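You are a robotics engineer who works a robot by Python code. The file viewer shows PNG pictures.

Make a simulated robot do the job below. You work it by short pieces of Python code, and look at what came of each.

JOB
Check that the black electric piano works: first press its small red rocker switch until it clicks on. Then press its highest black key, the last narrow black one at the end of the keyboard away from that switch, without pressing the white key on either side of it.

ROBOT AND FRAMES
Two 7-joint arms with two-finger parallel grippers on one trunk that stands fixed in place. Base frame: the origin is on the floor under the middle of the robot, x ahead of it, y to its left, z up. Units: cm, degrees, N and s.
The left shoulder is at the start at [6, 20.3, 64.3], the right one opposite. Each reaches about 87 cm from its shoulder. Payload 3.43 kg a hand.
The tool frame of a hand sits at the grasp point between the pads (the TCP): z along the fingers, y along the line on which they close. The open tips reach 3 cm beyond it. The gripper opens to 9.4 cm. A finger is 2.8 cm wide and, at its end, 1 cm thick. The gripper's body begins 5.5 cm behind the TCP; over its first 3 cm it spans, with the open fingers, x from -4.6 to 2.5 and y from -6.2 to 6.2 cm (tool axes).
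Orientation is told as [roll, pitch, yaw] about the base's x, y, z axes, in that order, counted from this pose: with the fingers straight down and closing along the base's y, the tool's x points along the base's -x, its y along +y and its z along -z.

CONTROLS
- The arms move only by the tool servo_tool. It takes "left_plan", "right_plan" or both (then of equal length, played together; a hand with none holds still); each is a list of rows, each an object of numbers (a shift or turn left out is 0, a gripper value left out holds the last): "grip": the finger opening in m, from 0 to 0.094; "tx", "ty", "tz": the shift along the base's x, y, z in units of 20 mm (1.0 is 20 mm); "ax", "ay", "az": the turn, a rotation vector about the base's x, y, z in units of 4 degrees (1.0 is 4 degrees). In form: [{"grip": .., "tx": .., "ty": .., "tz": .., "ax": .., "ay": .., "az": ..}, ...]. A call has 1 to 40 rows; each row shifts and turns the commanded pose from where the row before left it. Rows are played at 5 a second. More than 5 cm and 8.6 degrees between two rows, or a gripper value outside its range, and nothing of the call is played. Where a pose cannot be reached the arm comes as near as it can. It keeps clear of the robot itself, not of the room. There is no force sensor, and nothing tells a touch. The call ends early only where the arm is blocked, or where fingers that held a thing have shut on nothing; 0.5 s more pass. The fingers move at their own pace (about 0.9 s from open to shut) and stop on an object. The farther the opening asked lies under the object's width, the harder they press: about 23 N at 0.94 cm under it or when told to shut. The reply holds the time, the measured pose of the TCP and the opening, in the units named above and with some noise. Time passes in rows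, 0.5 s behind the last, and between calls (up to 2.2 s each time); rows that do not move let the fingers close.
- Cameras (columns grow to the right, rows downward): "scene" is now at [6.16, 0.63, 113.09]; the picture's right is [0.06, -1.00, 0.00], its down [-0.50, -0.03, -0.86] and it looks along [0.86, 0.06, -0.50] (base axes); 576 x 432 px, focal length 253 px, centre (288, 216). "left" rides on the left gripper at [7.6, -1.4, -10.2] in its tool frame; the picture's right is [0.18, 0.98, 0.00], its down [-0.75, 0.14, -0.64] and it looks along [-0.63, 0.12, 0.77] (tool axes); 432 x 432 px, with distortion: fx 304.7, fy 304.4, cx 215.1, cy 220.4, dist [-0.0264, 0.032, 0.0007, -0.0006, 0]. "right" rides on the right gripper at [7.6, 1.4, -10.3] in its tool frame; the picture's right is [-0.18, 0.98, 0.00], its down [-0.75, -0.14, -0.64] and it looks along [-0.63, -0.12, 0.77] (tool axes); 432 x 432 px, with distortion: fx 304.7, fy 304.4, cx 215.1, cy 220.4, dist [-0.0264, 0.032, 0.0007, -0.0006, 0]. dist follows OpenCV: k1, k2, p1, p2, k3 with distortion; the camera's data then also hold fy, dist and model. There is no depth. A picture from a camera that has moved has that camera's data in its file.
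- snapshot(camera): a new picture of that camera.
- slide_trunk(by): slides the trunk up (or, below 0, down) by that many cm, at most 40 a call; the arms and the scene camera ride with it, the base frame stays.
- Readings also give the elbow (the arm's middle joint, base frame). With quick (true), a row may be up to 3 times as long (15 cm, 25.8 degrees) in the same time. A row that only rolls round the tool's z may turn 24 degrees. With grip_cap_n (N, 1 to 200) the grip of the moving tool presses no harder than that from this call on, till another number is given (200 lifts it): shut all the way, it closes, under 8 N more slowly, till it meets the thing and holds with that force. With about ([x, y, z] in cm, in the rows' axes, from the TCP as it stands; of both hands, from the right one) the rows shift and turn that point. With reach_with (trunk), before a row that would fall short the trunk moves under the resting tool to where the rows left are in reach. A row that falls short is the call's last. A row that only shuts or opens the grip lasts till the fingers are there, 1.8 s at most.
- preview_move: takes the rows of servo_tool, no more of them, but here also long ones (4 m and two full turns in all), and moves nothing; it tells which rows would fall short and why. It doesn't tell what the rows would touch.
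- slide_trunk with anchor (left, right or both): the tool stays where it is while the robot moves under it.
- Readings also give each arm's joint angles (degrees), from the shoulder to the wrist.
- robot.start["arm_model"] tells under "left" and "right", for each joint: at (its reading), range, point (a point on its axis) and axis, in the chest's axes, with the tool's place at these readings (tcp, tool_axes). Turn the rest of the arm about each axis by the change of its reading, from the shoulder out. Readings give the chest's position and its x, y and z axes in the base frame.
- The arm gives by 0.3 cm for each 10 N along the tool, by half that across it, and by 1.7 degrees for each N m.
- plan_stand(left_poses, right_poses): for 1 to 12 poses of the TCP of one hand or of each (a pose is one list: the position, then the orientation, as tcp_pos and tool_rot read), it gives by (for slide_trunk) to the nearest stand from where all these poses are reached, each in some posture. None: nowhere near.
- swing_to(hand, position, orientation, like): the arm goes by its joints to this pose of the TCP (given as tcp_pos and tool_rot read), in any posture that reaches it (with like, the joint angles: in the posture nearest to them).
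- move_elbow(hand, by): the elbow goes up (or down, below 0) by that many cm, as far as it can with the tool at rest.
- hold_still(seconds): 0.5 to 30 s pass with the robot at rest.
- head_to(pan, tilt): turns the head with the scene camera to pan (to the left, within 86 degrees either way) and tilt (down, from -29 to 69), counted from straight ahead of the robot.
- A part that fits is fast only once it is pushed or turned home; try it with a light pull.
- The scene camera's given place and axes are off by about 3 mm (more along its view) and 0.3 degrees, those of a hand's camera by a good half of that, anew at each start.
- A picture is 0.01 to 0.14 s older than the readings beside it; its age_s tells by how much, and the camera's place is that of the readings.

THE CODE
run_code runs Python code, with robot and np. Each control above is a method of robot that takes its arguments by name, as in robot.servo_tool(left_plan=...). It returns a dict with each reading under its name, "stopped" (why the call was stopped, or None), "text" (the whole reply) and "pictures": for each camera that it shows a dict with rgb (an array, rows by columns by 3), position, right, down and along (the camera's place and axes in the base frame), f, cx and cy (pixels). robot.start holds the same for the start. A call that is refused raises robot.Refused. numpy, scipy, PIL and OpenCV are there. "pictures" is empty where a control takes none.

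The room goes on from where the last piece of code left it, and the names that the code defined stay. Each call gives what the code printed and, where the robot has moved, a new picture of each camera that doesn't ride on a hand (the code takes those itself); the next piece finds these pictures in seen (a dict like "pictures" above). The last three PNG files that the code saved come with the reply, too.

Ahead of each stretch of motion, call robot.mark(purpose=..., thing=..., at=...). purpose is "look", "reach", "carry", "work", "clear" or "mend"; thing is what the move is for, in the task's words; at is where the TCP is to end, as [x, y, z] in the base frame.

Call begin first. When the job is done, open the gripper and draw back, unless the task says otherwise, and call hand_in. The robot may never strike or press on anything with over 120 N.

Request:
begin()

```text
The code runs in /workdir/runs/start0.
time: 0.0
left_tcp_pos: [30.33, 23.02, 93.31]
left_tool_rot: [0.0, 0.1, 0.1]
left_width: 9.37
left_joint angles: [31.5, -12.6, 47.1, 79.5, -11.2, 113.8, 10.4]
left_elbow: [3.26, 27.23, 98.09]
right_tcp_pos: [30.78, -5.33, 93.35]
right_tool_rot: [0.0, 0.0, 0.0]
right_width: 9.42
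right_joint angles: [-53.6, 8.9, -2.4, 72.7, -13.2, 113.7, 47.4]
right_elbow: [11.13, -25.17, 97.93]
trunk travel left (down, up): [-19.8, 5.2]
chest position: [0.1, 0.02, 64.08]
chest axes: [[1.0, 0.0004, -0.0012], [-0.0004, 1.0, -0.0004], [0.0012, 0.0004, 1.0]]
head pan, tilt: [3.7, 30.2]
at 0 s; pictures: scene
```

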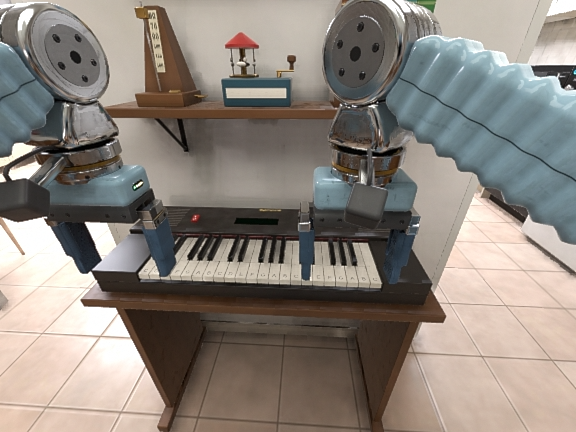

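```python
from PIL import Image
import cv2, json
print(robot.start.keys())
print(robot.start['arm_model'])
P={}
for c in ['scene','left','right']:
    r=robot.snapshot(camera=c)
    p=r['pictures'][c]; P[c]=p
    print(c,{k:v for k,v in p.items() if k!='rgb'})
    Image.fromarray(p['rgb']).resize((p['rgb'].shape[1]*2,p['rgb'].shape[0]*2),Image.LANCZOS).save(f'{c}0.png')
print(r['text'])
```

```text
dict_keys(['stopped', 'text', 'time', 'left_tcp_pos', 'left_tool_rot', 'left_width', 'left_joint angles', 'left_elbow', 'right_tcp_pos', 'right_tool_rot', 'right_width', 'right_joint angles', 'right_elbow', 'trunk travel left (down, up)', 'chest position', 'chest axes', 'head pan, tilt', 'pictures', 'arm_model'])
{'left': {'at': [31.51, -12.56, 47.13, 79.53, -11.18, 113.81, 10.43], 'range': [[-129.0, 129.0], [-84.0, 118.0], [-147.0, 147.0], [2.0, 147.0], [-164.0, 164.0], [-115.0, 115.0], [-172.0, 172.0]], 'point': [[5.94, 14.71, -15.09], [5.92, 20.26, 0.12], [4.0, 22.6, 9.96], [2.98, 27.3, 33.78], [10.8, 26.58, 41.16], [30.17, 23.02, 49.89], [30.18, 23.02, 42.89]], 'axis': [[-0.0012, 0.3425, 0.9395], [-0.5222, 0.801, -0.2927], [0.1865, -0.2276, -0.9557], [0.2546, 0.9508, -0.1767], [-0.8992, 0.1655, -0.4051], [0.1807, 0.9835, 0.0005], [-0.0016, -0.0002, 1.0]], 'slides': [False, False, False, False, False, False, False], 'tcp': [30.2, 23.02, 29.39], 'tool_axes': [[-1.0, -0.0003, -0.0016], [-0.0003, 1.0, 0.0002], [0.0016, 0.0002, -1.0]]}, 'right': {'at': [-53.61, 8.95, -2.43, 72.67, -13.19, 113.67, 47.43], 'range': [[-129.0, 129.0], [-84.0, 118.0], [-147.0, 147.0], [2.0, 147.0], [-164.0, 164.0], [-115.0, 115.0], [-172.0, 172.0]], 'point': [[5.94, -14.75, -15.1], [5.92, -20.31, 0.11], [6.86, -22.59, 10.1], [11.31, -25.08, 33.86], [17.22, -19.85, 41.2], [30.55, -5.32, 49.88], [30.56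, -5.31, 42.88]], 'axis': [[0.0012, 0.3433, -0.9393], [-0.8053, 0.5572, 0.2026], [0.0911, -0.2215, 0.9709], [-0.7797, 0.5906, 0.2079], [0.6185, 0.6747, 0.4028], [-0.7369, 0.676, -0.001], [0.0016, 0.0003, -1.0]], 'slides': [False, False, False, False, False, False, False], 'tcp': [30.58, -5.31, 29.38], 'tool_axes': [[-1.0, -0.0007, -0.0016], [-0.0007, 1.0, 0.0003], [0.0016, 0.0003, -1.0]]}}
scene {'position': array([  6.16,   0.63, 113.09]), 'right': array([ 6.440e-02, -9.979e-01,  3.000e-04]), 'down': array([-0.5038, -0.0328, -0.8632]), 'along': array([ 0.8614,  0.0554, -0.5049]), 'f': 253.1, 'cx': 288.0, 'cy': 216.0, 'age_s': 0.025}
left {'position': array([ 22.85,  21.68, 103.62]), 'right': array([-1.854e-01,  9.827e-01, -9.000e-04]), 'down': array([0.7542, 0.1429, 0.6409]), 'along': array([ 0.6299,  0.1182, -0.7676]), 'f': 304.7, 'cx': 215.1, 'cy': 220.4, 'fy': 304.4, 'dist': array([-0.0264,  0.032 ,  0.0007, -0.0006,  0.    ]), 'model': 'radial', 'age_s': 0.018}
right {'position': array([ 23.23,  -3.91, 103.56]), 'right': array([ 1.834e-01,  9.830e-01, -1.000e-04]), 'down': array([ 0.7545, -0.1407,  0.641 ]), 'along': array([ 0.6302, -0.1176, -0.7675]), 'f': 304.7, 'cx': 215.1, 'cy': 220.4, 'fy': 304.4, 'dist': array([-0.0264,  0.032 ,  0.0007, -0.0006,  0.    ]), 'model': 'radial', 'age_s': 0.039}
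taken
at 0 s; pictures: scene0.png, left0.png, right0.png
```

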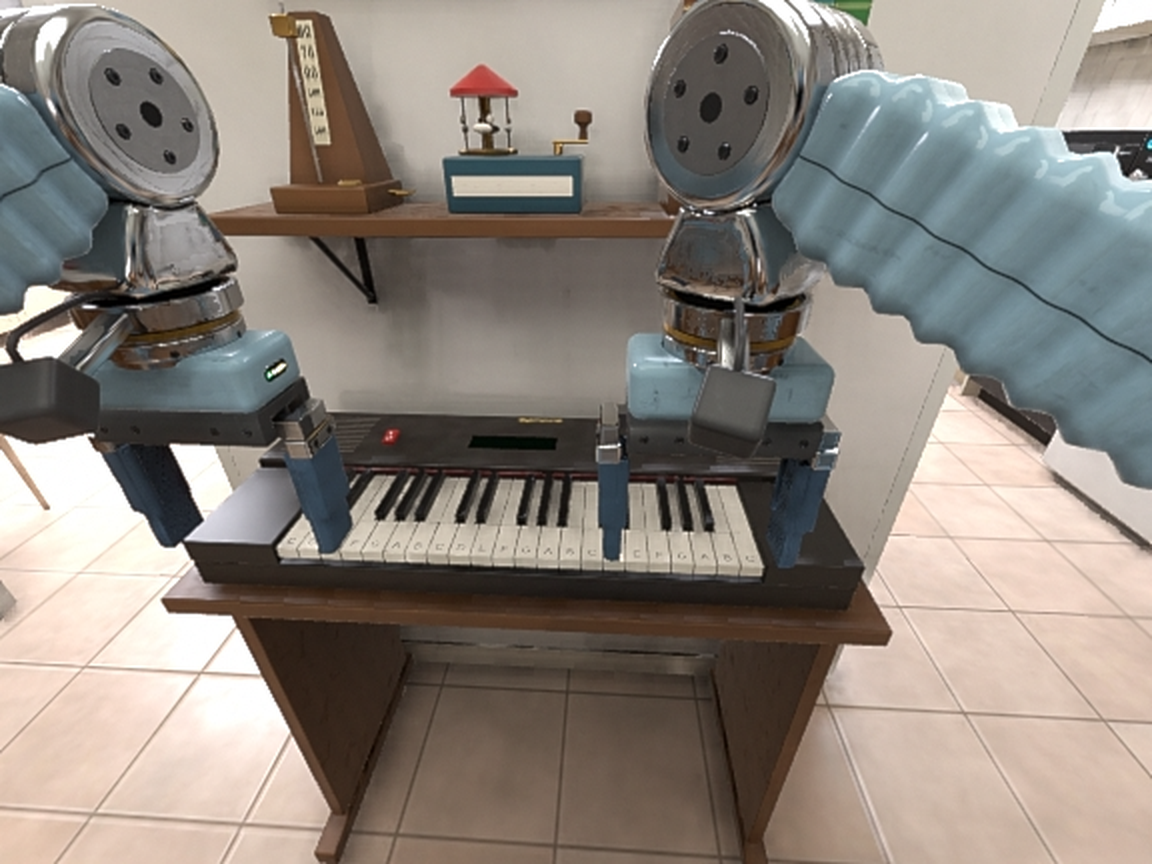

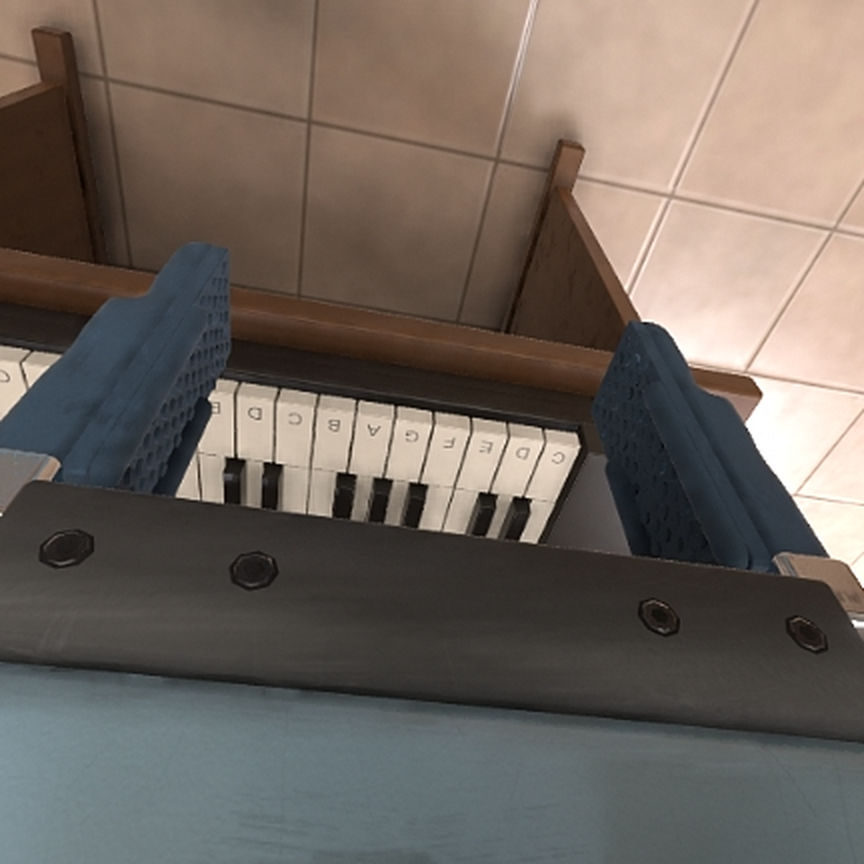

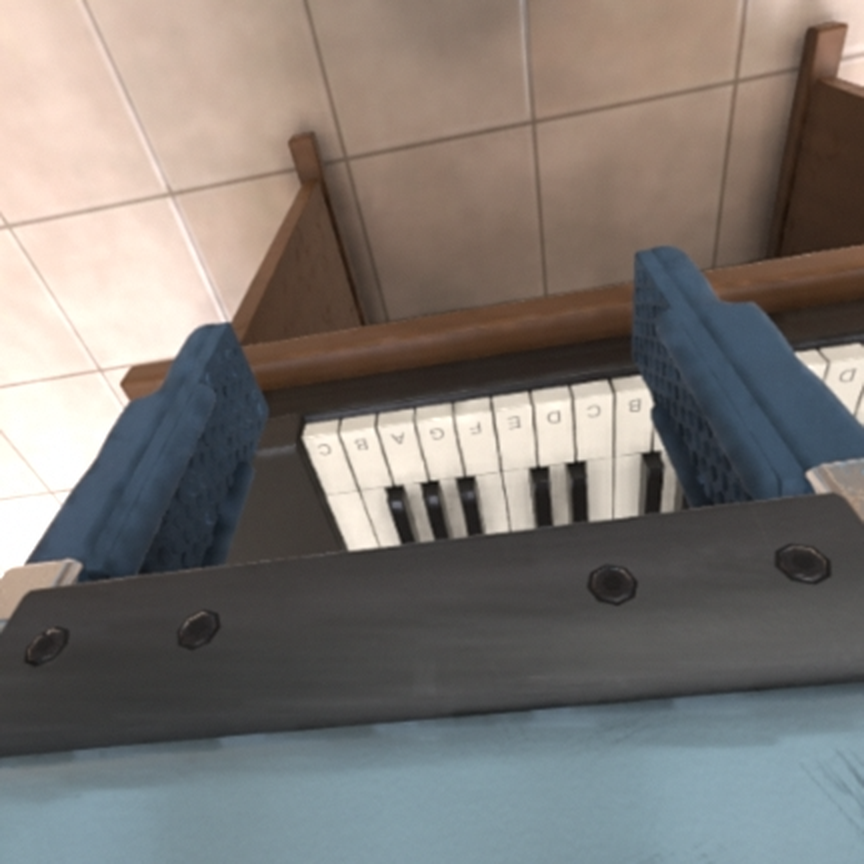

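```python
def ray(p,u,v):
    if 'dist' in p:
        K=np.array([[p['f'],0,p['cx']],[0,p['fy'],p['cy']],[0,0,1]])
        x,y=cv2.undistortPoints(np.array([[[u,v]]],float),K,np.array(p['dist']))[0,0]
    else:
        x,y=(u-p['cx'])/p['f'],(v-p['cy'])/p['f']
    d=x*np.array(p['right'])+y*np.array(p['down'])+np.array(p['along'])
    return np.array(p['position'],float),d/np.linalg.norm(d)
def proj(p,X):
    X=np.atleast_2d(np.array(X,float))-p['position']
    c=np.stack([X@p['right'],X@p['down'],X@p['along']],1)
    K=np.array([[p['f'],0,p['cx']],[0,p.get('fy',p['f']),p['cy']],[0,0,1]])
    return cv2.projectPoints(c,np.zeros(3),np.zeros(3),K,np.array(p.get('dist',np.zeros(5))))[0][:,0]
def tri(obs):
    A=np.zeros((3,3));b=np.zeros(3)
    for p,u,v in obs:
        o,d=ray(p,u,v);M=np.eye(3)-np.outer(d,d);A+=M;b+=M@o
    X=np.linalg.solve(A,b)
    return X,[np.round(proj(p,X)[0]-[u,v],1) for p,u,v in obs]
def onz(p,u,v,z):
    o,d=ray(p,u,v);return o+d*(z-o[2])/d[2]
from PIL import ImageDraw
def crop(p,box,s,name,gamma=1,step=10,pts=None):
    a=p['rgb'] if isinstance(p,dict) else p
    a=(255*(a/255.)**gamma).clip(0,255).astype(np.uint8)
    im=Image.fromarray(a).crop(box); im=im.resize((im.width*s,im.height*s),Image.BICUBIC)
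    d=ImageDraw.Draw(im)
    for x in range((box[0]//step+1)*step,box[2],step):
        X=(x-box[0]+.5)*s; d.line([X,0,X,8],fill='yellow'); d.text((X-8,9),str(x),fill='yellow')
    for y in range((box[1]//step+1)*step,box[3],step):
        Y=(y-box[1]+.5)*s; d.line([0,Y,8,Y],fill='yellow'); d.text((10,Y-5),str(y),fill='yellow')
    if pts is not None:
        for u,v in pts:
            X=(u-box[0]+.5)*s;Y=(v-box[1]+.5)*s
            d.ellipse([X-2,Y-2,X+2,Y+2],outline='lime')
    im.save(name)
def avg(c,n=6):
    ps=[robot.snapshot(camera=c)['pictures'][c] for i in range(n)]
    p=dict(ps[0]);p['rgb']=np.mean([q['rgb'] for q in ps],0).round().astype(np.uint8)
    for k in ['position','right','down','along']: p[k]=np.mean([q[k] for q in ps],0)
    return p
for c in P: P[c]=avg(c)
crop(P['scene'],(120,195,270,305),8,'a.png',.7)
crop(P['scene'],(290,195,440,305),8,'b.png',.7)
crop(P['right'],(135,175,345,285),6,'c.png',.8)
```

```text
at 0 s; pictures: a.png, b.png, c.png
```

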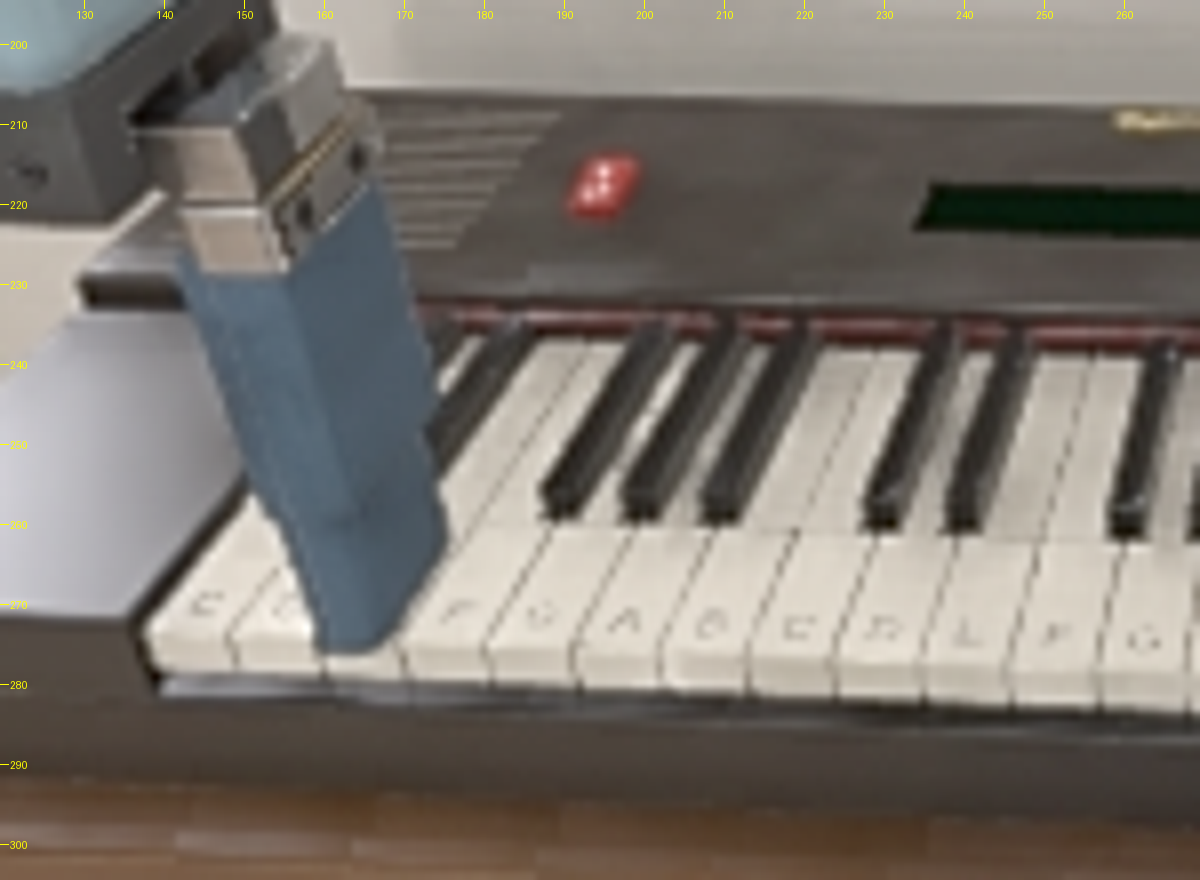

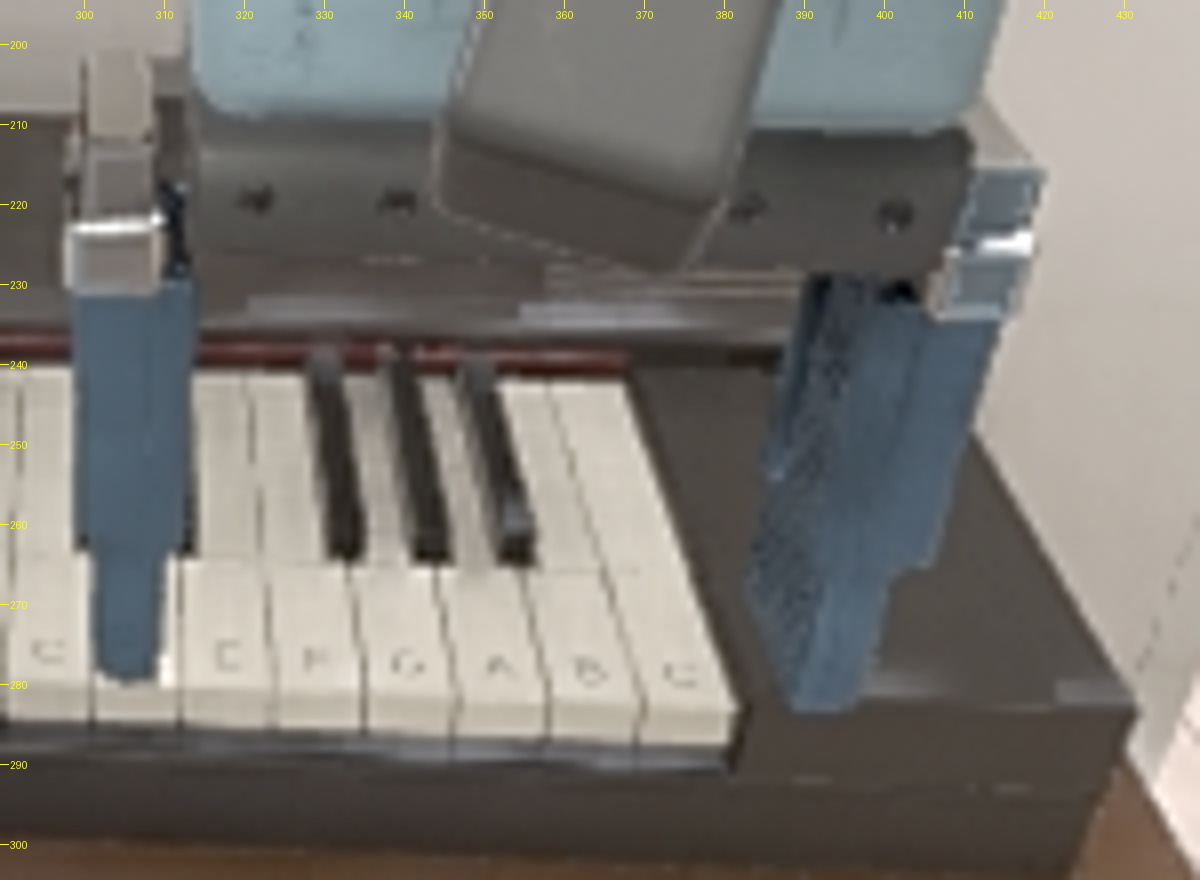

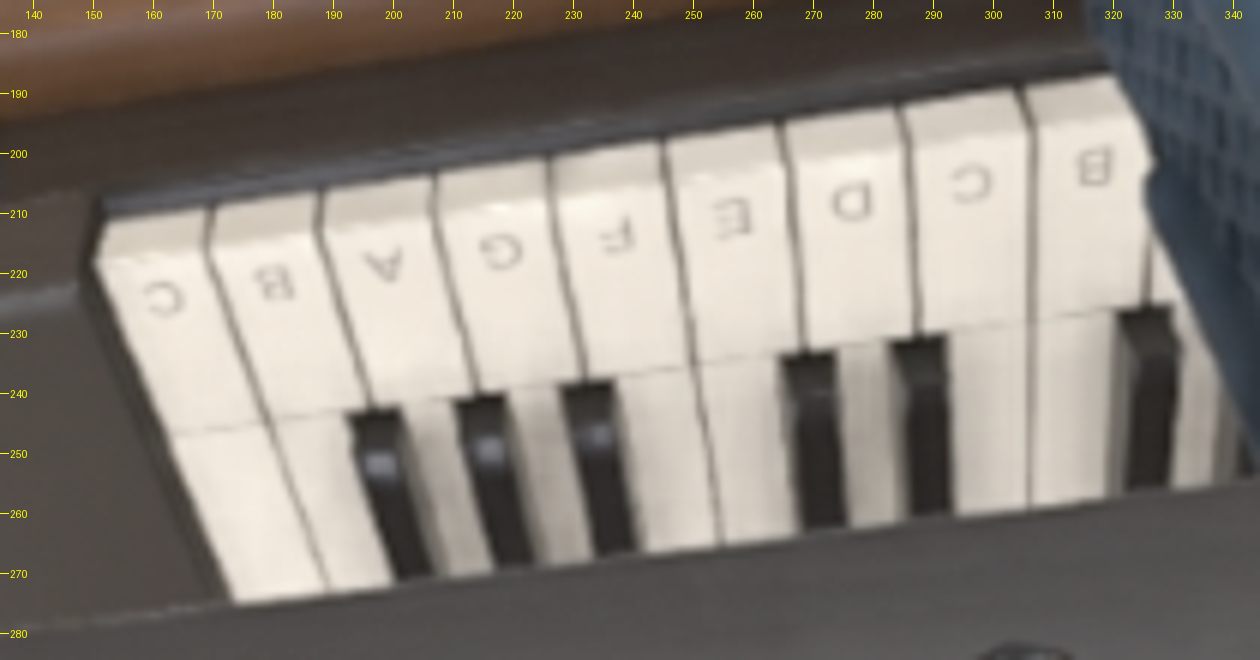

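```python
S,L,R=P['scene'],P['left'],P['right']
for n,s,r in [('cornerR',(381.3,282.6),(150.3,218)),('C',(374.5,278.8),(162,224.3)),('B',(363.2,278.3),(180.2,221.7)),('A',(351.8,278),(198.4,218.5)),('G',(340.5,277.5),(218,216.3)),('C2',(295.5,276),(296.3,205)),('A# base',(354,265),(196.7,242.8)),('G# base',(343.7,264.8),(214.2,240.3))]:
    print(n,tri([(S,*s),(R,*r)]))
crop(L,(95,175,305,285),6,'a.png',.8)
crop(S,(180,205,210,230),30,'b.png',.8,step=2)
```

```text
cornerR (array([ 43.64964115, -15.32013858,  76.61499439]), [array([-0.2,  0.1]), array([-0.4,  0.1])])
C (array([ 45.36375867, -14.5272179 ,  75.91855178]), [array([-0.1,  0. ]), array([-0.2,  0.1])])
B (array([ 45.3611467 , -12.26604339,  75.92230748]), [array([-0.1,  0. ]), array([-0.1,  0. ])])
A (array([45.26419015, -9.98694091, 75.94692504]), [array([0.2, 0. ]), array([0.3, 0. ])])
G (array([45.62559148, -7.74033114, 75.60497579]), [array([0., 0.]), array([0., 0.])])
C2 (array([46.32898536,  1.58744329, 74.75207903]), [array([0.1, 0.1]), array([0.2, 0.1])])
A# base (array([ 48.26393158, -10.80982344,  76.84161442]), [array([0.2, 0.1]), array([0.4, 0. ])])
G# base (array([48.5714819 , -8.70613449, 76.49953052]), [array([0.2, 0.1]), array([0.4, 0.1])])
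at 0 s; pictures: a.png, b.png
```

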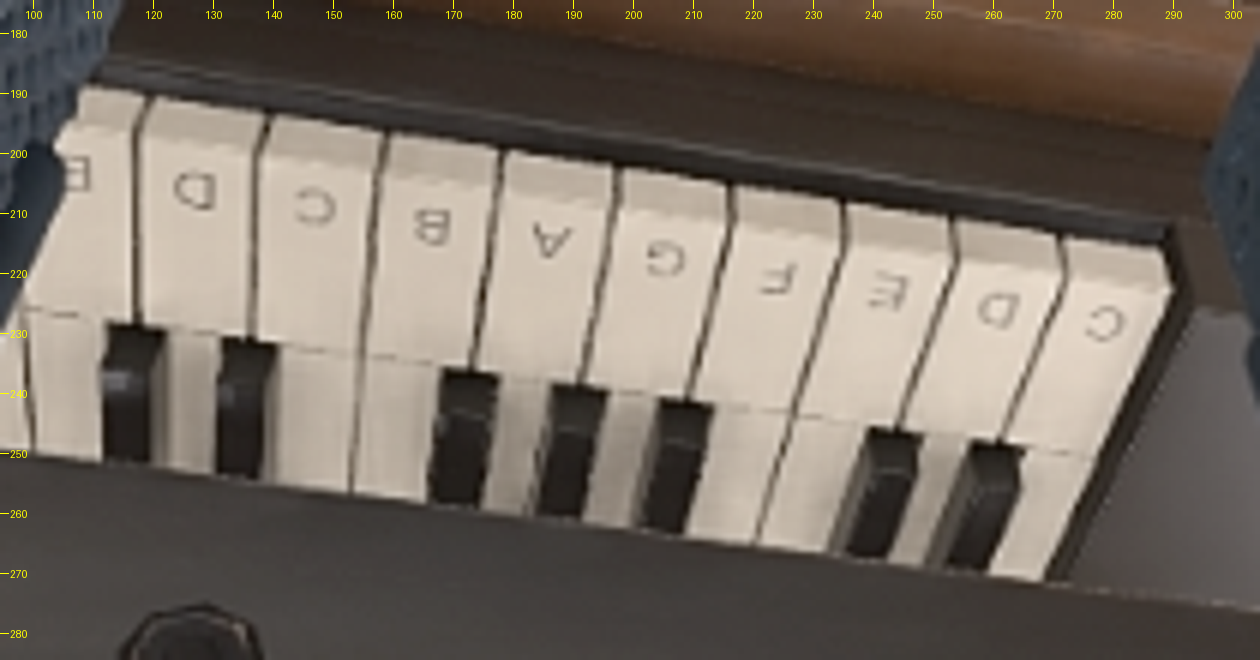

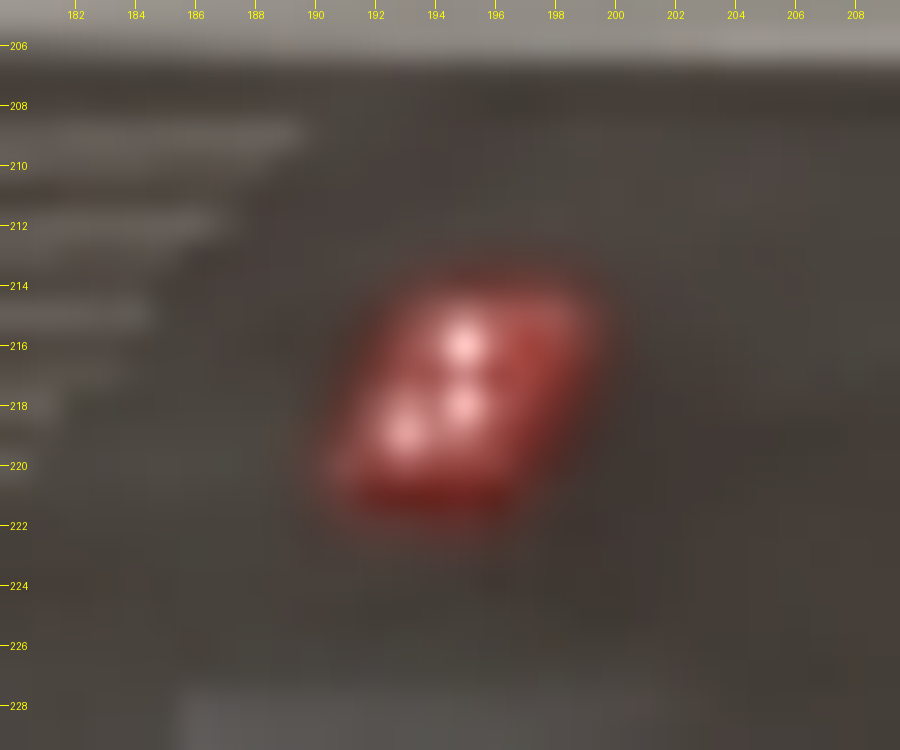

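```python
from scipy.optimize import least_squares
from scipy.spatial.transform import Rotation as Rot
np.set_printoptions(precision=2,suppress=True)
obs=[]
for j,uv in enumerate([(289.7,222.5),(271.5,220.3),(253.7,217.5),(235,215),(216,212),(197,209),(177.5,206.3),(157.8,203),(137.7,200.3),(117.7,197.3)]): obs.append(('left',j,0,uv))
for j,uv in enumerate([(277.3,250.5),(261,247.8),(244,245.8),(226.5,243.2),(209.2,241),(191.5,238.5),(173.2,236),(155,233.5),(136.3,231),(117,228.6)]): obs.append(('left',j,1,uv))
for j,uv in enumerate([(150.3,218),(169,215.2),(188,212.2),(207.2,209.5),(226.5,206.7),(246,204),(265.8,201),(286,198.3),(306.7,195.3)]): obs.append(('right',22-j,0,uv))
for j,uv in enumerate([(162.3,247.2),(179.3,245),(196.5,242.6),(214,240.3),(232,238),(250,235.6),(268.3,233.2),(287.3,230.7),(306.3,228),(325.7,225.5)]): obs.append(('right',22-j,1,uv))
for j,k,uv in [(22,0,(381.3,282.6)),(21,0,(369.8,282.3)),(20,0,(358.2,282)),(19,0,(346.5,281.5)),(18,0,(335,281.2)),(22,1,(375.8,266)),(21,1,(365,265.7)),(20,1,(354.4,265.2)),(19,1,(343.8,265)),(22,2,(367.3,242)),(21,2,(358,241.8)),(17,2,(320.3,240.8)),(0,0,(137.5,273.8)),(1,0,(148,274)),(4,0,(180.2,275.3)),(5,0,(191,275.8)),(7,0,(212.8,276.5)),(9,0,(234.6,277.3)),(7,1,(219,260.8)),(10,1,(249.6,262)),(3,2,(193.5,236.8)),(7,2,(229,238)),(10,2,(256,238.7))]: obs.append(('scene',j,k,uv))
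def pert(p,d):
    q=dict(p);Rm=Rot.from_rotvec(np.radians(d[3:])).as_matrix()
    q['position']=p['position']+d[:3]
    for k in ['right','down','along']: q[k]=Rm@p[k]
    return q
def kp(x,j,dep,h=0):
    a=np.radians(x[3]);ex=np.array([np.cos(a),np.sin(a),0]);ey=np.array([-np.sin(a),np.cos(a),0])
    return x[:3]+ex*dep-ey*(j-11)*x[4]+np.array([0,0,h])
cams=['scene','left','right']
def res(x):
    C={c:pert(P[c],x[7+6*i:13+6*i]) for i,c in enumerate(cams)}
    r=[(proj(C[c],kp(x,j,[0,x[5],x[6]][k]))[0]-uv)/.4 for c,j,k,uv in obs]
    sig=np.array([.25]*3+[.25]*3+([.13]*3+[.15]*3)*2)
    return np.concatenate(r+[x[7:]/sig])
s=least_squares(res,np.r_[44,9,76,0,2.25,5,14,np.zeros(18)])
kb=s.x;print(kb,np.std(s.fun));print(np.sqrt(np.diag(np.linalg.inv(s.jac.T@s.jac)))[:7])
S2=pert(S,kb[7:13])
print(kp(kb,20,kb[5]),kp(kb,20,kb[6]))
for z in [77,78,79,80,81]: print(z,onz(S2,195,217.3,z),onz(S2,130,229,z),onz(S2,240,207,z))
```

```text
[45.05  9.71 74.8  -0.12  2.34  5.01 13.92  0.25  0.03 -0.15  0.36  0.25
 -0.49 -0.15  0.05  0.07  0.12 -0.05  0.    0.09 -0.06 -0.03 -0.05  0.15
  0.09] 0.6755381098072843
[0.2  0.11 0.24 0.12 0.02 0.04 0.13]
[ 50.02 -11.39  74.8 ] [ 58.92 -11.41  74.8 ]
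77 [65.31 30.1  77.  ] [58.73 44.78 77.  ] [71.81 18.88 77.  ]
78 [63.67 29.28 78.  ] [57.27 43.55 78.  ] [69.99 18.37 78.  ]
79 [62.03 28.46 79.  ] [55.82 42.32 79.  ] [68.17 17.86 79.  ]
80 [60.39 27.64 80.  ] [54.36 41.1  80.  ] [66.35 17.36 80.  ]
81 [58.75 26.82 81.  ] [52.91 39.87 81.  ] [64.53 16.85 81.  ]
at 0 s; pictures: none, as the robot has not moved
```

```python
crop(S,(90,80,240,170),8,'a.png',.8)
crop(S,(180,300,380,360),6,'b.png',.7)
def onx(p,u,v,x):
    o,d=ray(p,u,v);return o+d*(x-o[0])/d[0]
print(onz(S2,280,335,0),onz(S2,220,331,0))
for x in [55,60,65,70,75,80,85]: print(x,onx(S2,250,110,x),onx(S2,250,118.5,x),onx(S2,210,101.5,x),onx(S2,186,151,x))
crop(S,(0,130,200,300),6,'c.png',.8)
```

```text
[83.    9.58  0.  ] [83.63 39.54  0.  ]
55 [ 55.    10.29 106.24] [ 55.    10.41 104.79] [ 55.    17.41 107.65] [55.   23.75 98.65]
60 [ 60.    11.28 105.55] [ 60.    11.42 103.95] [ 60.    19.13 107.1 ] [60.   26.12 97.18]
65 [ 65.    12.28 104.86] [ 65.    12.42 103.11] [ 65.    20.85 106.56] [65.   28.5  95.71]
70 [ 70.    13.27 104.17] [ 70.    13.42 102.27] [ 70.    22.57 106.01] [70.   30.87 94.24]
75 [ 75.    14.26 103.48] [ 75.    14.43 101.43] [ 75.    24.3  105.47] [75.   33.25 92.76]
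80 [ 80.    15.25 102.79] [ 80.    15.43 100.6 ] [ 80.    26.02 104.93] [80.   35.62 91.29]
85 [ 85.    16.24 102.1 ] [85.   16.44 99.76] [ 85.    27.74 104.38] [85.   38.   89.82]
at 0 s; pictures: a.png, b.png, c.png
```

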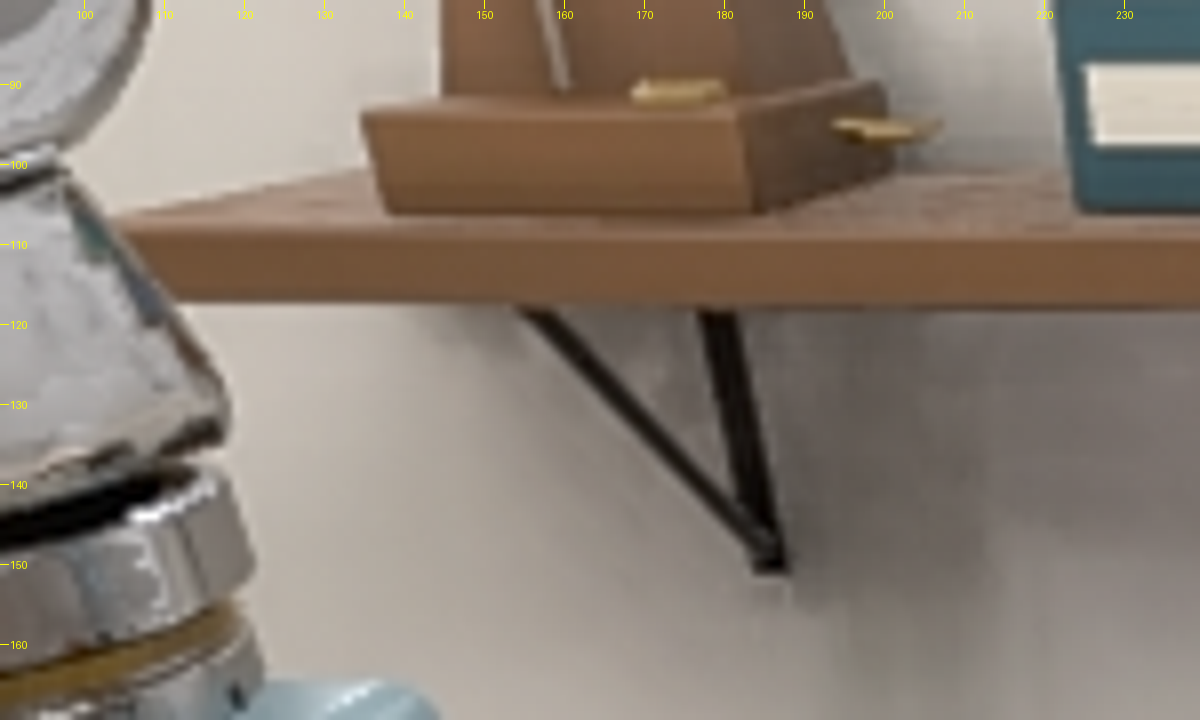

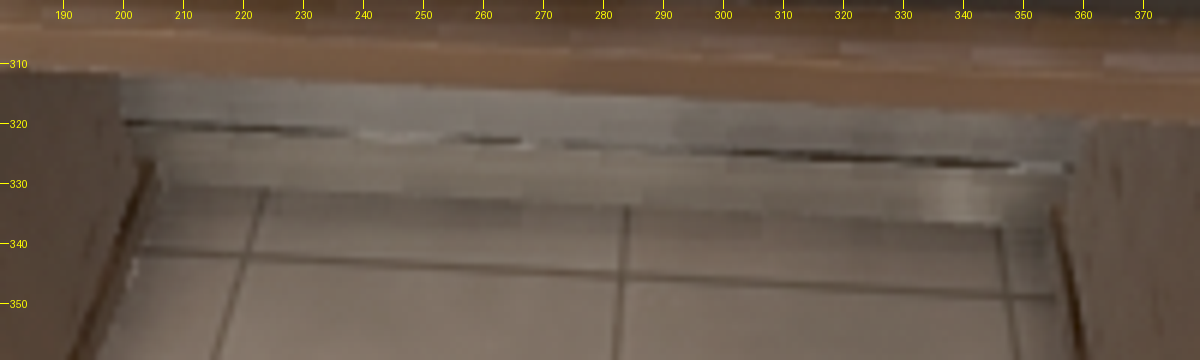

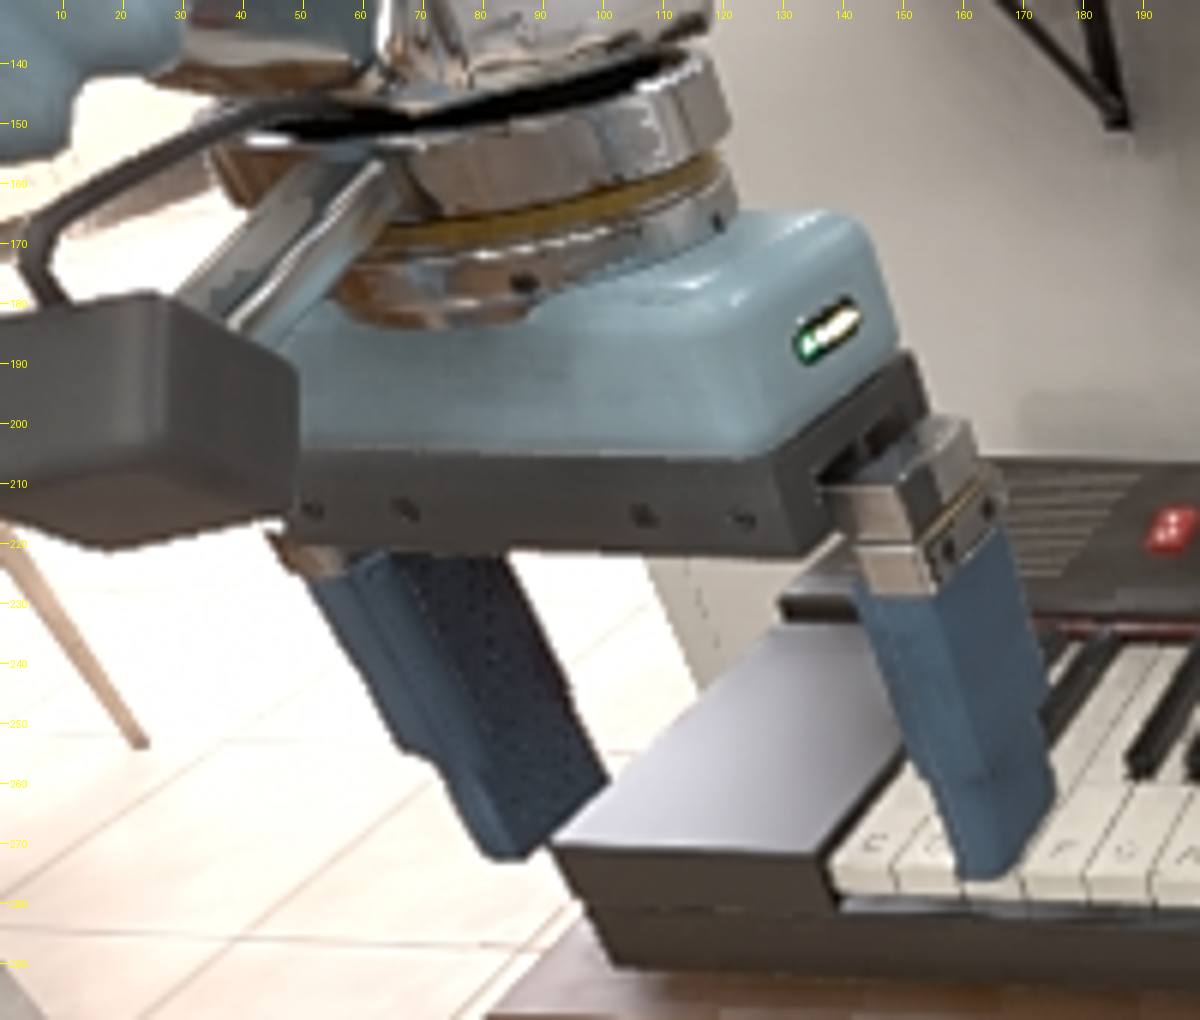

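```python
def ony(p,u,v,y):
    o,d=ray(p,u,v);return o+d*(y-o[1])/d[1]
t=np.array(robot.start['left_tcp_pos'])
for uv in [(114.3,123.5),(115,180)]: print(ony(L,*uv,t[1]-4.7)-t)
for uv in [(314,161),(296,205)]: print(ony(L,*uv,t[1]+4.7)-t)
for uv in [(86.5,272.5),(101.3,259.5)]: print(ony(S2,*uv,t[1]+4.7)-t)
R0=np.diag([-1.,1,-1])
def Rm(rpy): return Rot.from_euler('xyz',rpy,degrees=True)
def toolR(rpy): return Rm(rpy).as_matrix()@R0
cmd={h:(np.array(robot.start[h+'_tcp_pos'],float),np.array(robot.start[h+'_tool_rot'],float)) for h in ['left','right']}
def rows_to(h,pos,rpy,n,grip=None,via=None):
    p0,r0=cmd[h];pos=np.array(pos,float)
    rv=(Rm(rpy)*Rm(r0).inv()).as_rotvec(degrees=True)
    s=(1-np.cos(np.pi*np.arange(n+1)/n))/2
    v=(p0+pos)/2 if via is None else np.array(via,float)
    pts=[(1-a)**2*p0+2*a*(1-a)*v+a*a*pos for a in s]
    rows=[]
    for i in range(n):
        d=(pts[i+1]-pts[i])/2;a=rv*(s[i+1]-s[i])/4
        r=dict(tx=d[0],ty=d[1],tz=d[2],ax=a[0],ay=a[1],az=a[2])
        if grip is not None: r['grip']=grip
        rows.append({k:float(x) for k,x in r.items()})
    return rows
def go(h,pos,rpy,n,grip=None,via=None):
    r=robot.servo_tool(**{h+'_plan':rows_to(h,pos,rpy,n,grip,via)})
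    cmd[h]=(np.array(pos,float),np.array(rpy,float))
    print(r['text']);return r
print(robot.preview_move(left_plan=rows_to('left',[59.5,29.3,86.3],[0,-30,0],14,0.0))['text'])
print(robot.preview_move(right_plan=rows_to('right',[49.5,-11.4,83],[0,-25,0],14,0.0))['text'])
crop(L,(60,105,160,225),8,'a.png',.7)
crop(L,(280,145,380,265),8,'b.png',.7)
```

```text
[-1.52 -4.7  -2.56]
[ 1.36 -4.7  -2.45]
[-1.28  4.7  -2.84]
[ 1.31  4.7  -2.67]
[-1.35  4.7  -2.74]
[ 1.32  4.7  -2.86]
every row is in reach
every row is in reach
at 0 s; pictures: scene, a.png, b.png
```

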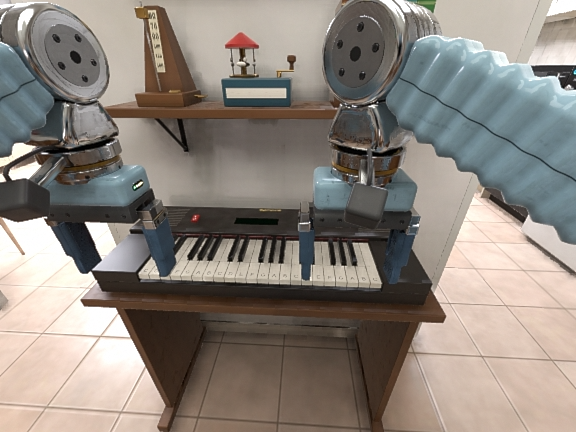

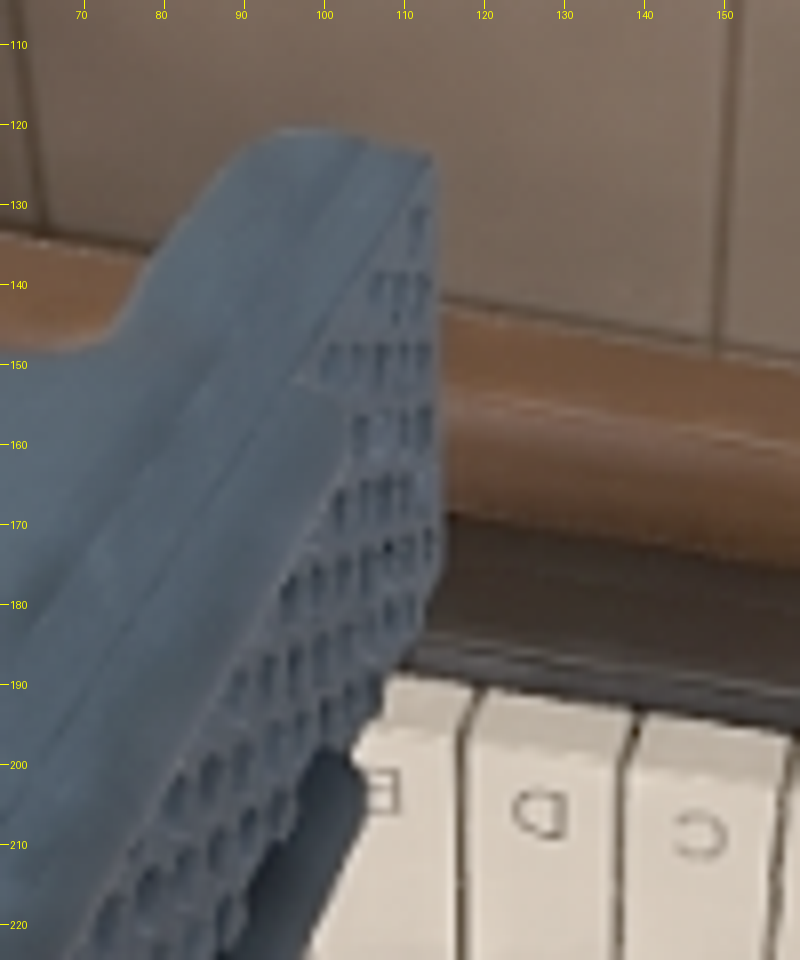

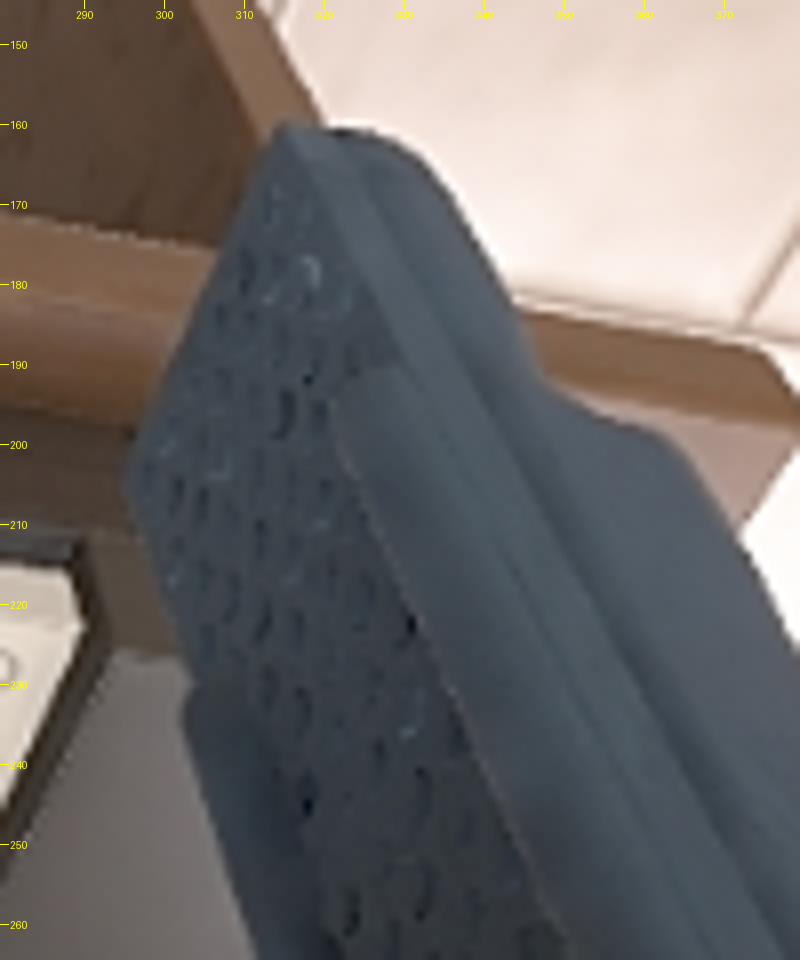

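```python
robot.mark(purpose='reach',thing='small red rocker switch',at=[60.5,29.3,86])
r=go('left',[60.5,29.3,86],[0,-30,0],14,0.0,via=[50,27.5,93])
L1=avg('left');S1=avg('scene')
crop(L1,(0,0,432,432),2,'a.png',.8,step=20)
u,v=proj(L1,[64,29.4,78])[0].astype(int)
crop(L1,(u-50,v-45,u+50,v+55),10,'b.png',.8,step=5)
crop(S1,(160,180,230,240),14,'c.png',.8,step=5)
```

```text
time: 3.9
left_tcp_pos: [60.33, 29.24, 86.27]
left_tool_rot: [0.2, -29.9, 0.0]
left_width: 0.0
left_joint angles: [25.4, 22.7, 51.5, 63.1, -45.5, 78.7, 14.5]
left_elbow: [20.95, 34.21, 91.6]
right_tcp_pos: [30.75, -5.12, 93.29]
right_tool_rot: [-0.1, 0.1, 0.0]
right_width: 9.42
right_joint angles: [-53.7, 9.0, -2.4, 72.6, -13.2, 113.8, 47.5]
right_elbow: [11.13, -25.17, 97.93]
left joints allow a turn about the tool's z of: [190.0, -160.0]
trunk travel left (down, up): [-19.8, 5.2]
chest position: [0.15, 0.04, 64.03]
chest axes: [[1.0, 0.0, -0.002], [0.0, 1.0, -0.0006], [0.002, 0.0006, 1.0]]
head pan, tilt: [3.7, 30.2]
at 4 s; pictures: scene, a.png, b.png, c.png
```

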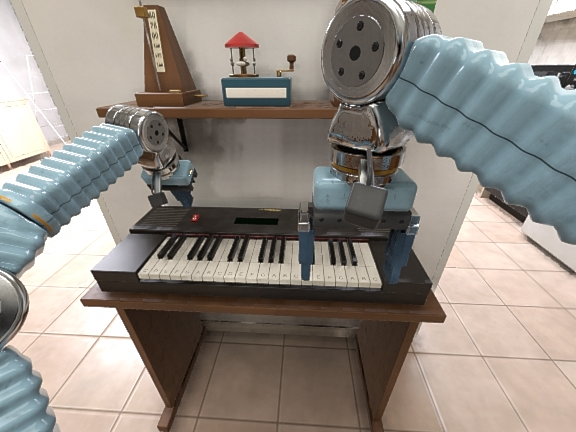

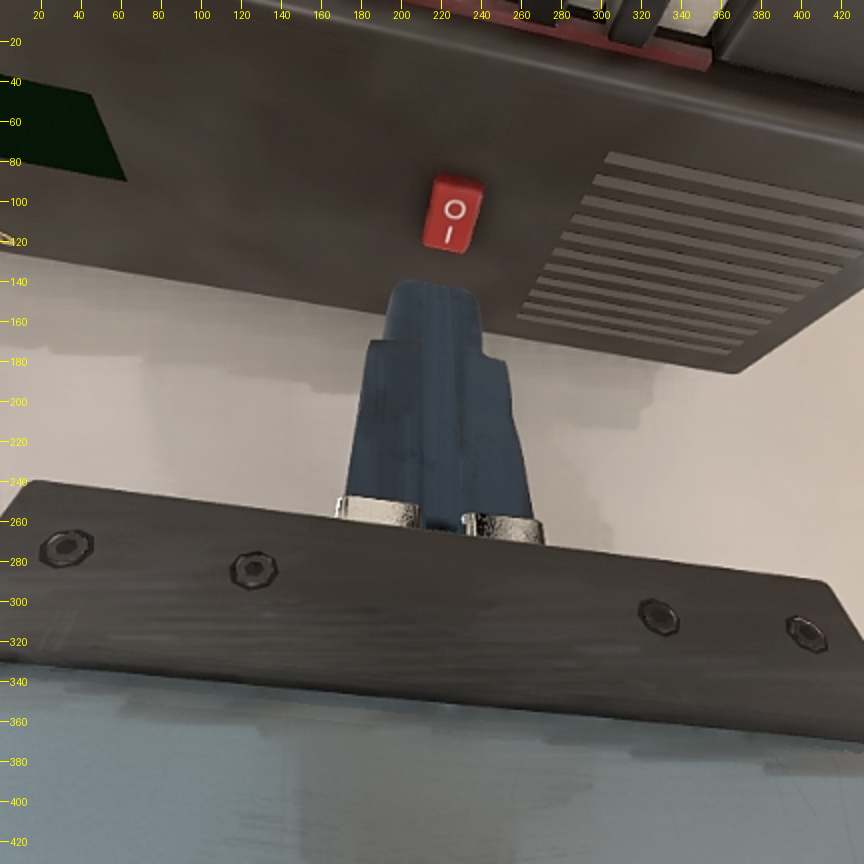

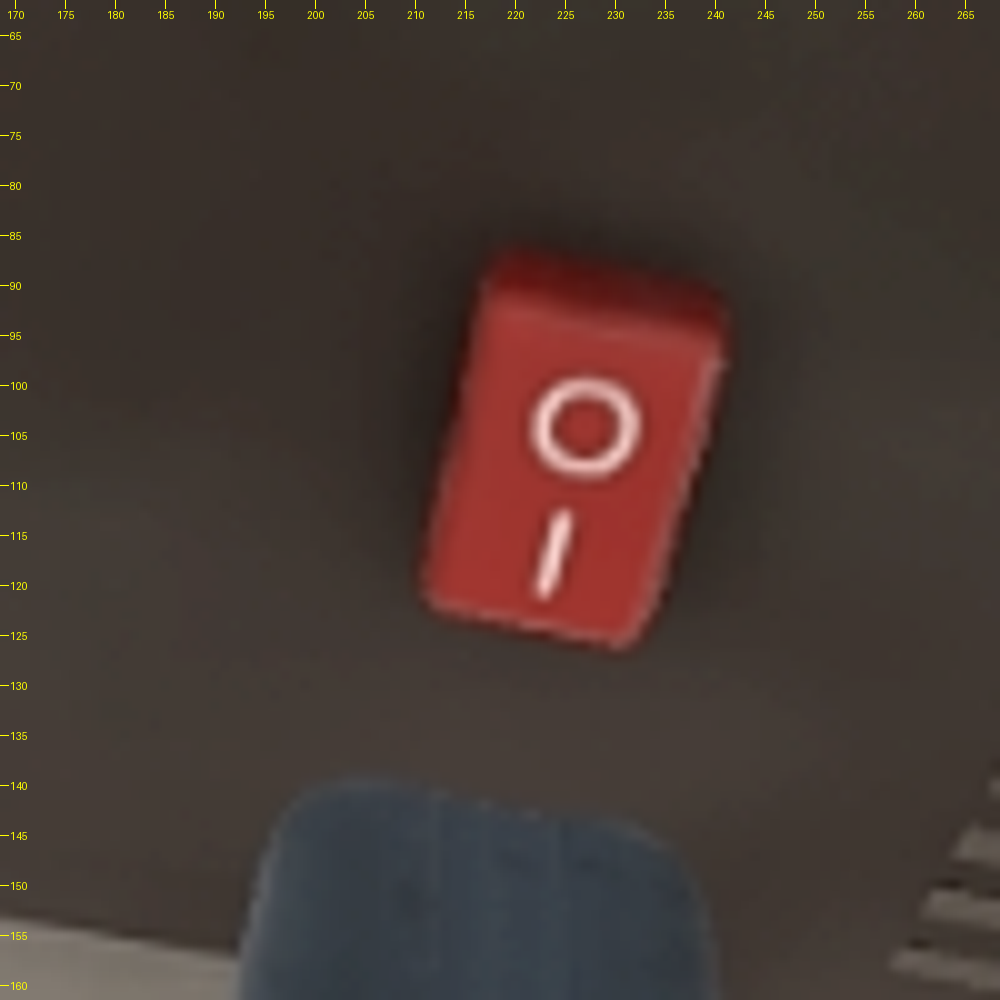

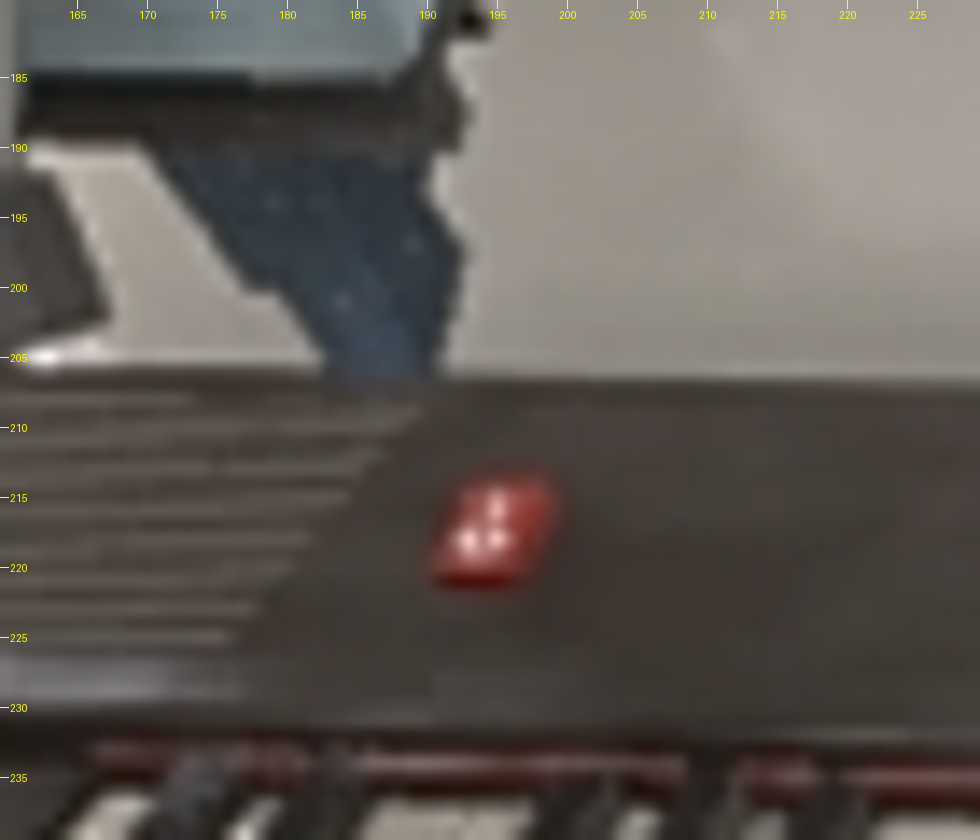

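```python
def pert_like(p,p0,d):
    A0=np.array([p0[k] for k in ['right','down','along']]).T;A=np.array([p[k] for k in ['right','down','along']]).T
    T=A@A0.T
    return pert(p,np.r_[T@d[:3],T@d[3:]])
for s_,l_ in [(S1,L1),(pert(S1,kb[7:13]),pert_like(L1,L,kb[13:19]))]:
    for n,a,b in [('O',(194,218),(227,104.2)),('I',(195.3,215.6),(223.8,116.8)),('disp near',(233.3,223.2),(45,47)),('disp far',(235.6,217.2),(62.5,90)),('grill0',(176,225.3),(303.5,75)),('felt',(165.5,232.5),(354,35))]:
        print(n,tri([(s_,*a),(l_,*b)]))
    print()
tip=np.array(r['left_tcp_pos'])+toolR(r['left_tool_rot'])@[1.35,0,2.75]
print(tip,proj(L1,tip),proj(S1,tip),proj(pert(S1,kb[7:13]),tip),L1['position'])
print(L1['position']-toolR([0,-30,0])@[7.6,-1.4,-10.2])
crop(S1,(120,190,290,260),8,'a.png',.6,step=5)
crop(L1,(200,0,380,90),7,'b.png',.6,step=10)
```

```text
O (array([63.68, 29.89, 77.82]), [array([ 0.2, -0.3]), array([ 1.1, -1.4])])
I (array([64.66, 29.88, 78.01]), [array([ 0.2, -0.3]), array([ 0.9, -1.4])])
disp near (array([63.04, 19.04, 76.89]), [array([ 0., -0.]), array([ 0.1, -0.2])])
disp far (array([66.1 , 19.13, 77.04]), [array([ 0.1, -0.3]), array([ 0.3, -1.2])])
grill0 (array([61.3 , 33.95, 76.8 ]), [array([ 0.6, -0.3]), array([ 2.9, -1.5])])
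felt (array([59.07, 35.86, 75.87]), [array([ 1. , -0.2]), array([ 5.2, -1.1])])

O (array([64.49, 30.02, 77.15]), [array([-0.1,  0.2]), array([-0.6,  0.7])])
I (array([65.6 , 30.04, 77.28]), [array([-0.1,  0.1]), array([-0.4,  0.6])])
disp near (array([63.34, 18.87, 76.51]), [array([-0.1,  0.2]), array([-0.3,  0.9])])
disp far (array([66.52, 18.95, 76.6 ]), [array([ 0. , -0.2]), array([ 0.2, -0.6])])
grill0 (array([61.6 , 33.99, 76.52]), [array([-0.3,  0.1]), array([-1.4,  0.6])])
felt (array([58.95, 35.66, 76.  ]), [array([-0.1,  0. ]), array([-0.4,  0.1])])

[60.53 29.25 83.21] [[219.48 145.81]] [[187.88 205.67]] [[186.2  205.61]] [48.75 27.86 91.31]
[60.43 29.26 86.28]
at 4 s; pictures: a.png, b.png
```

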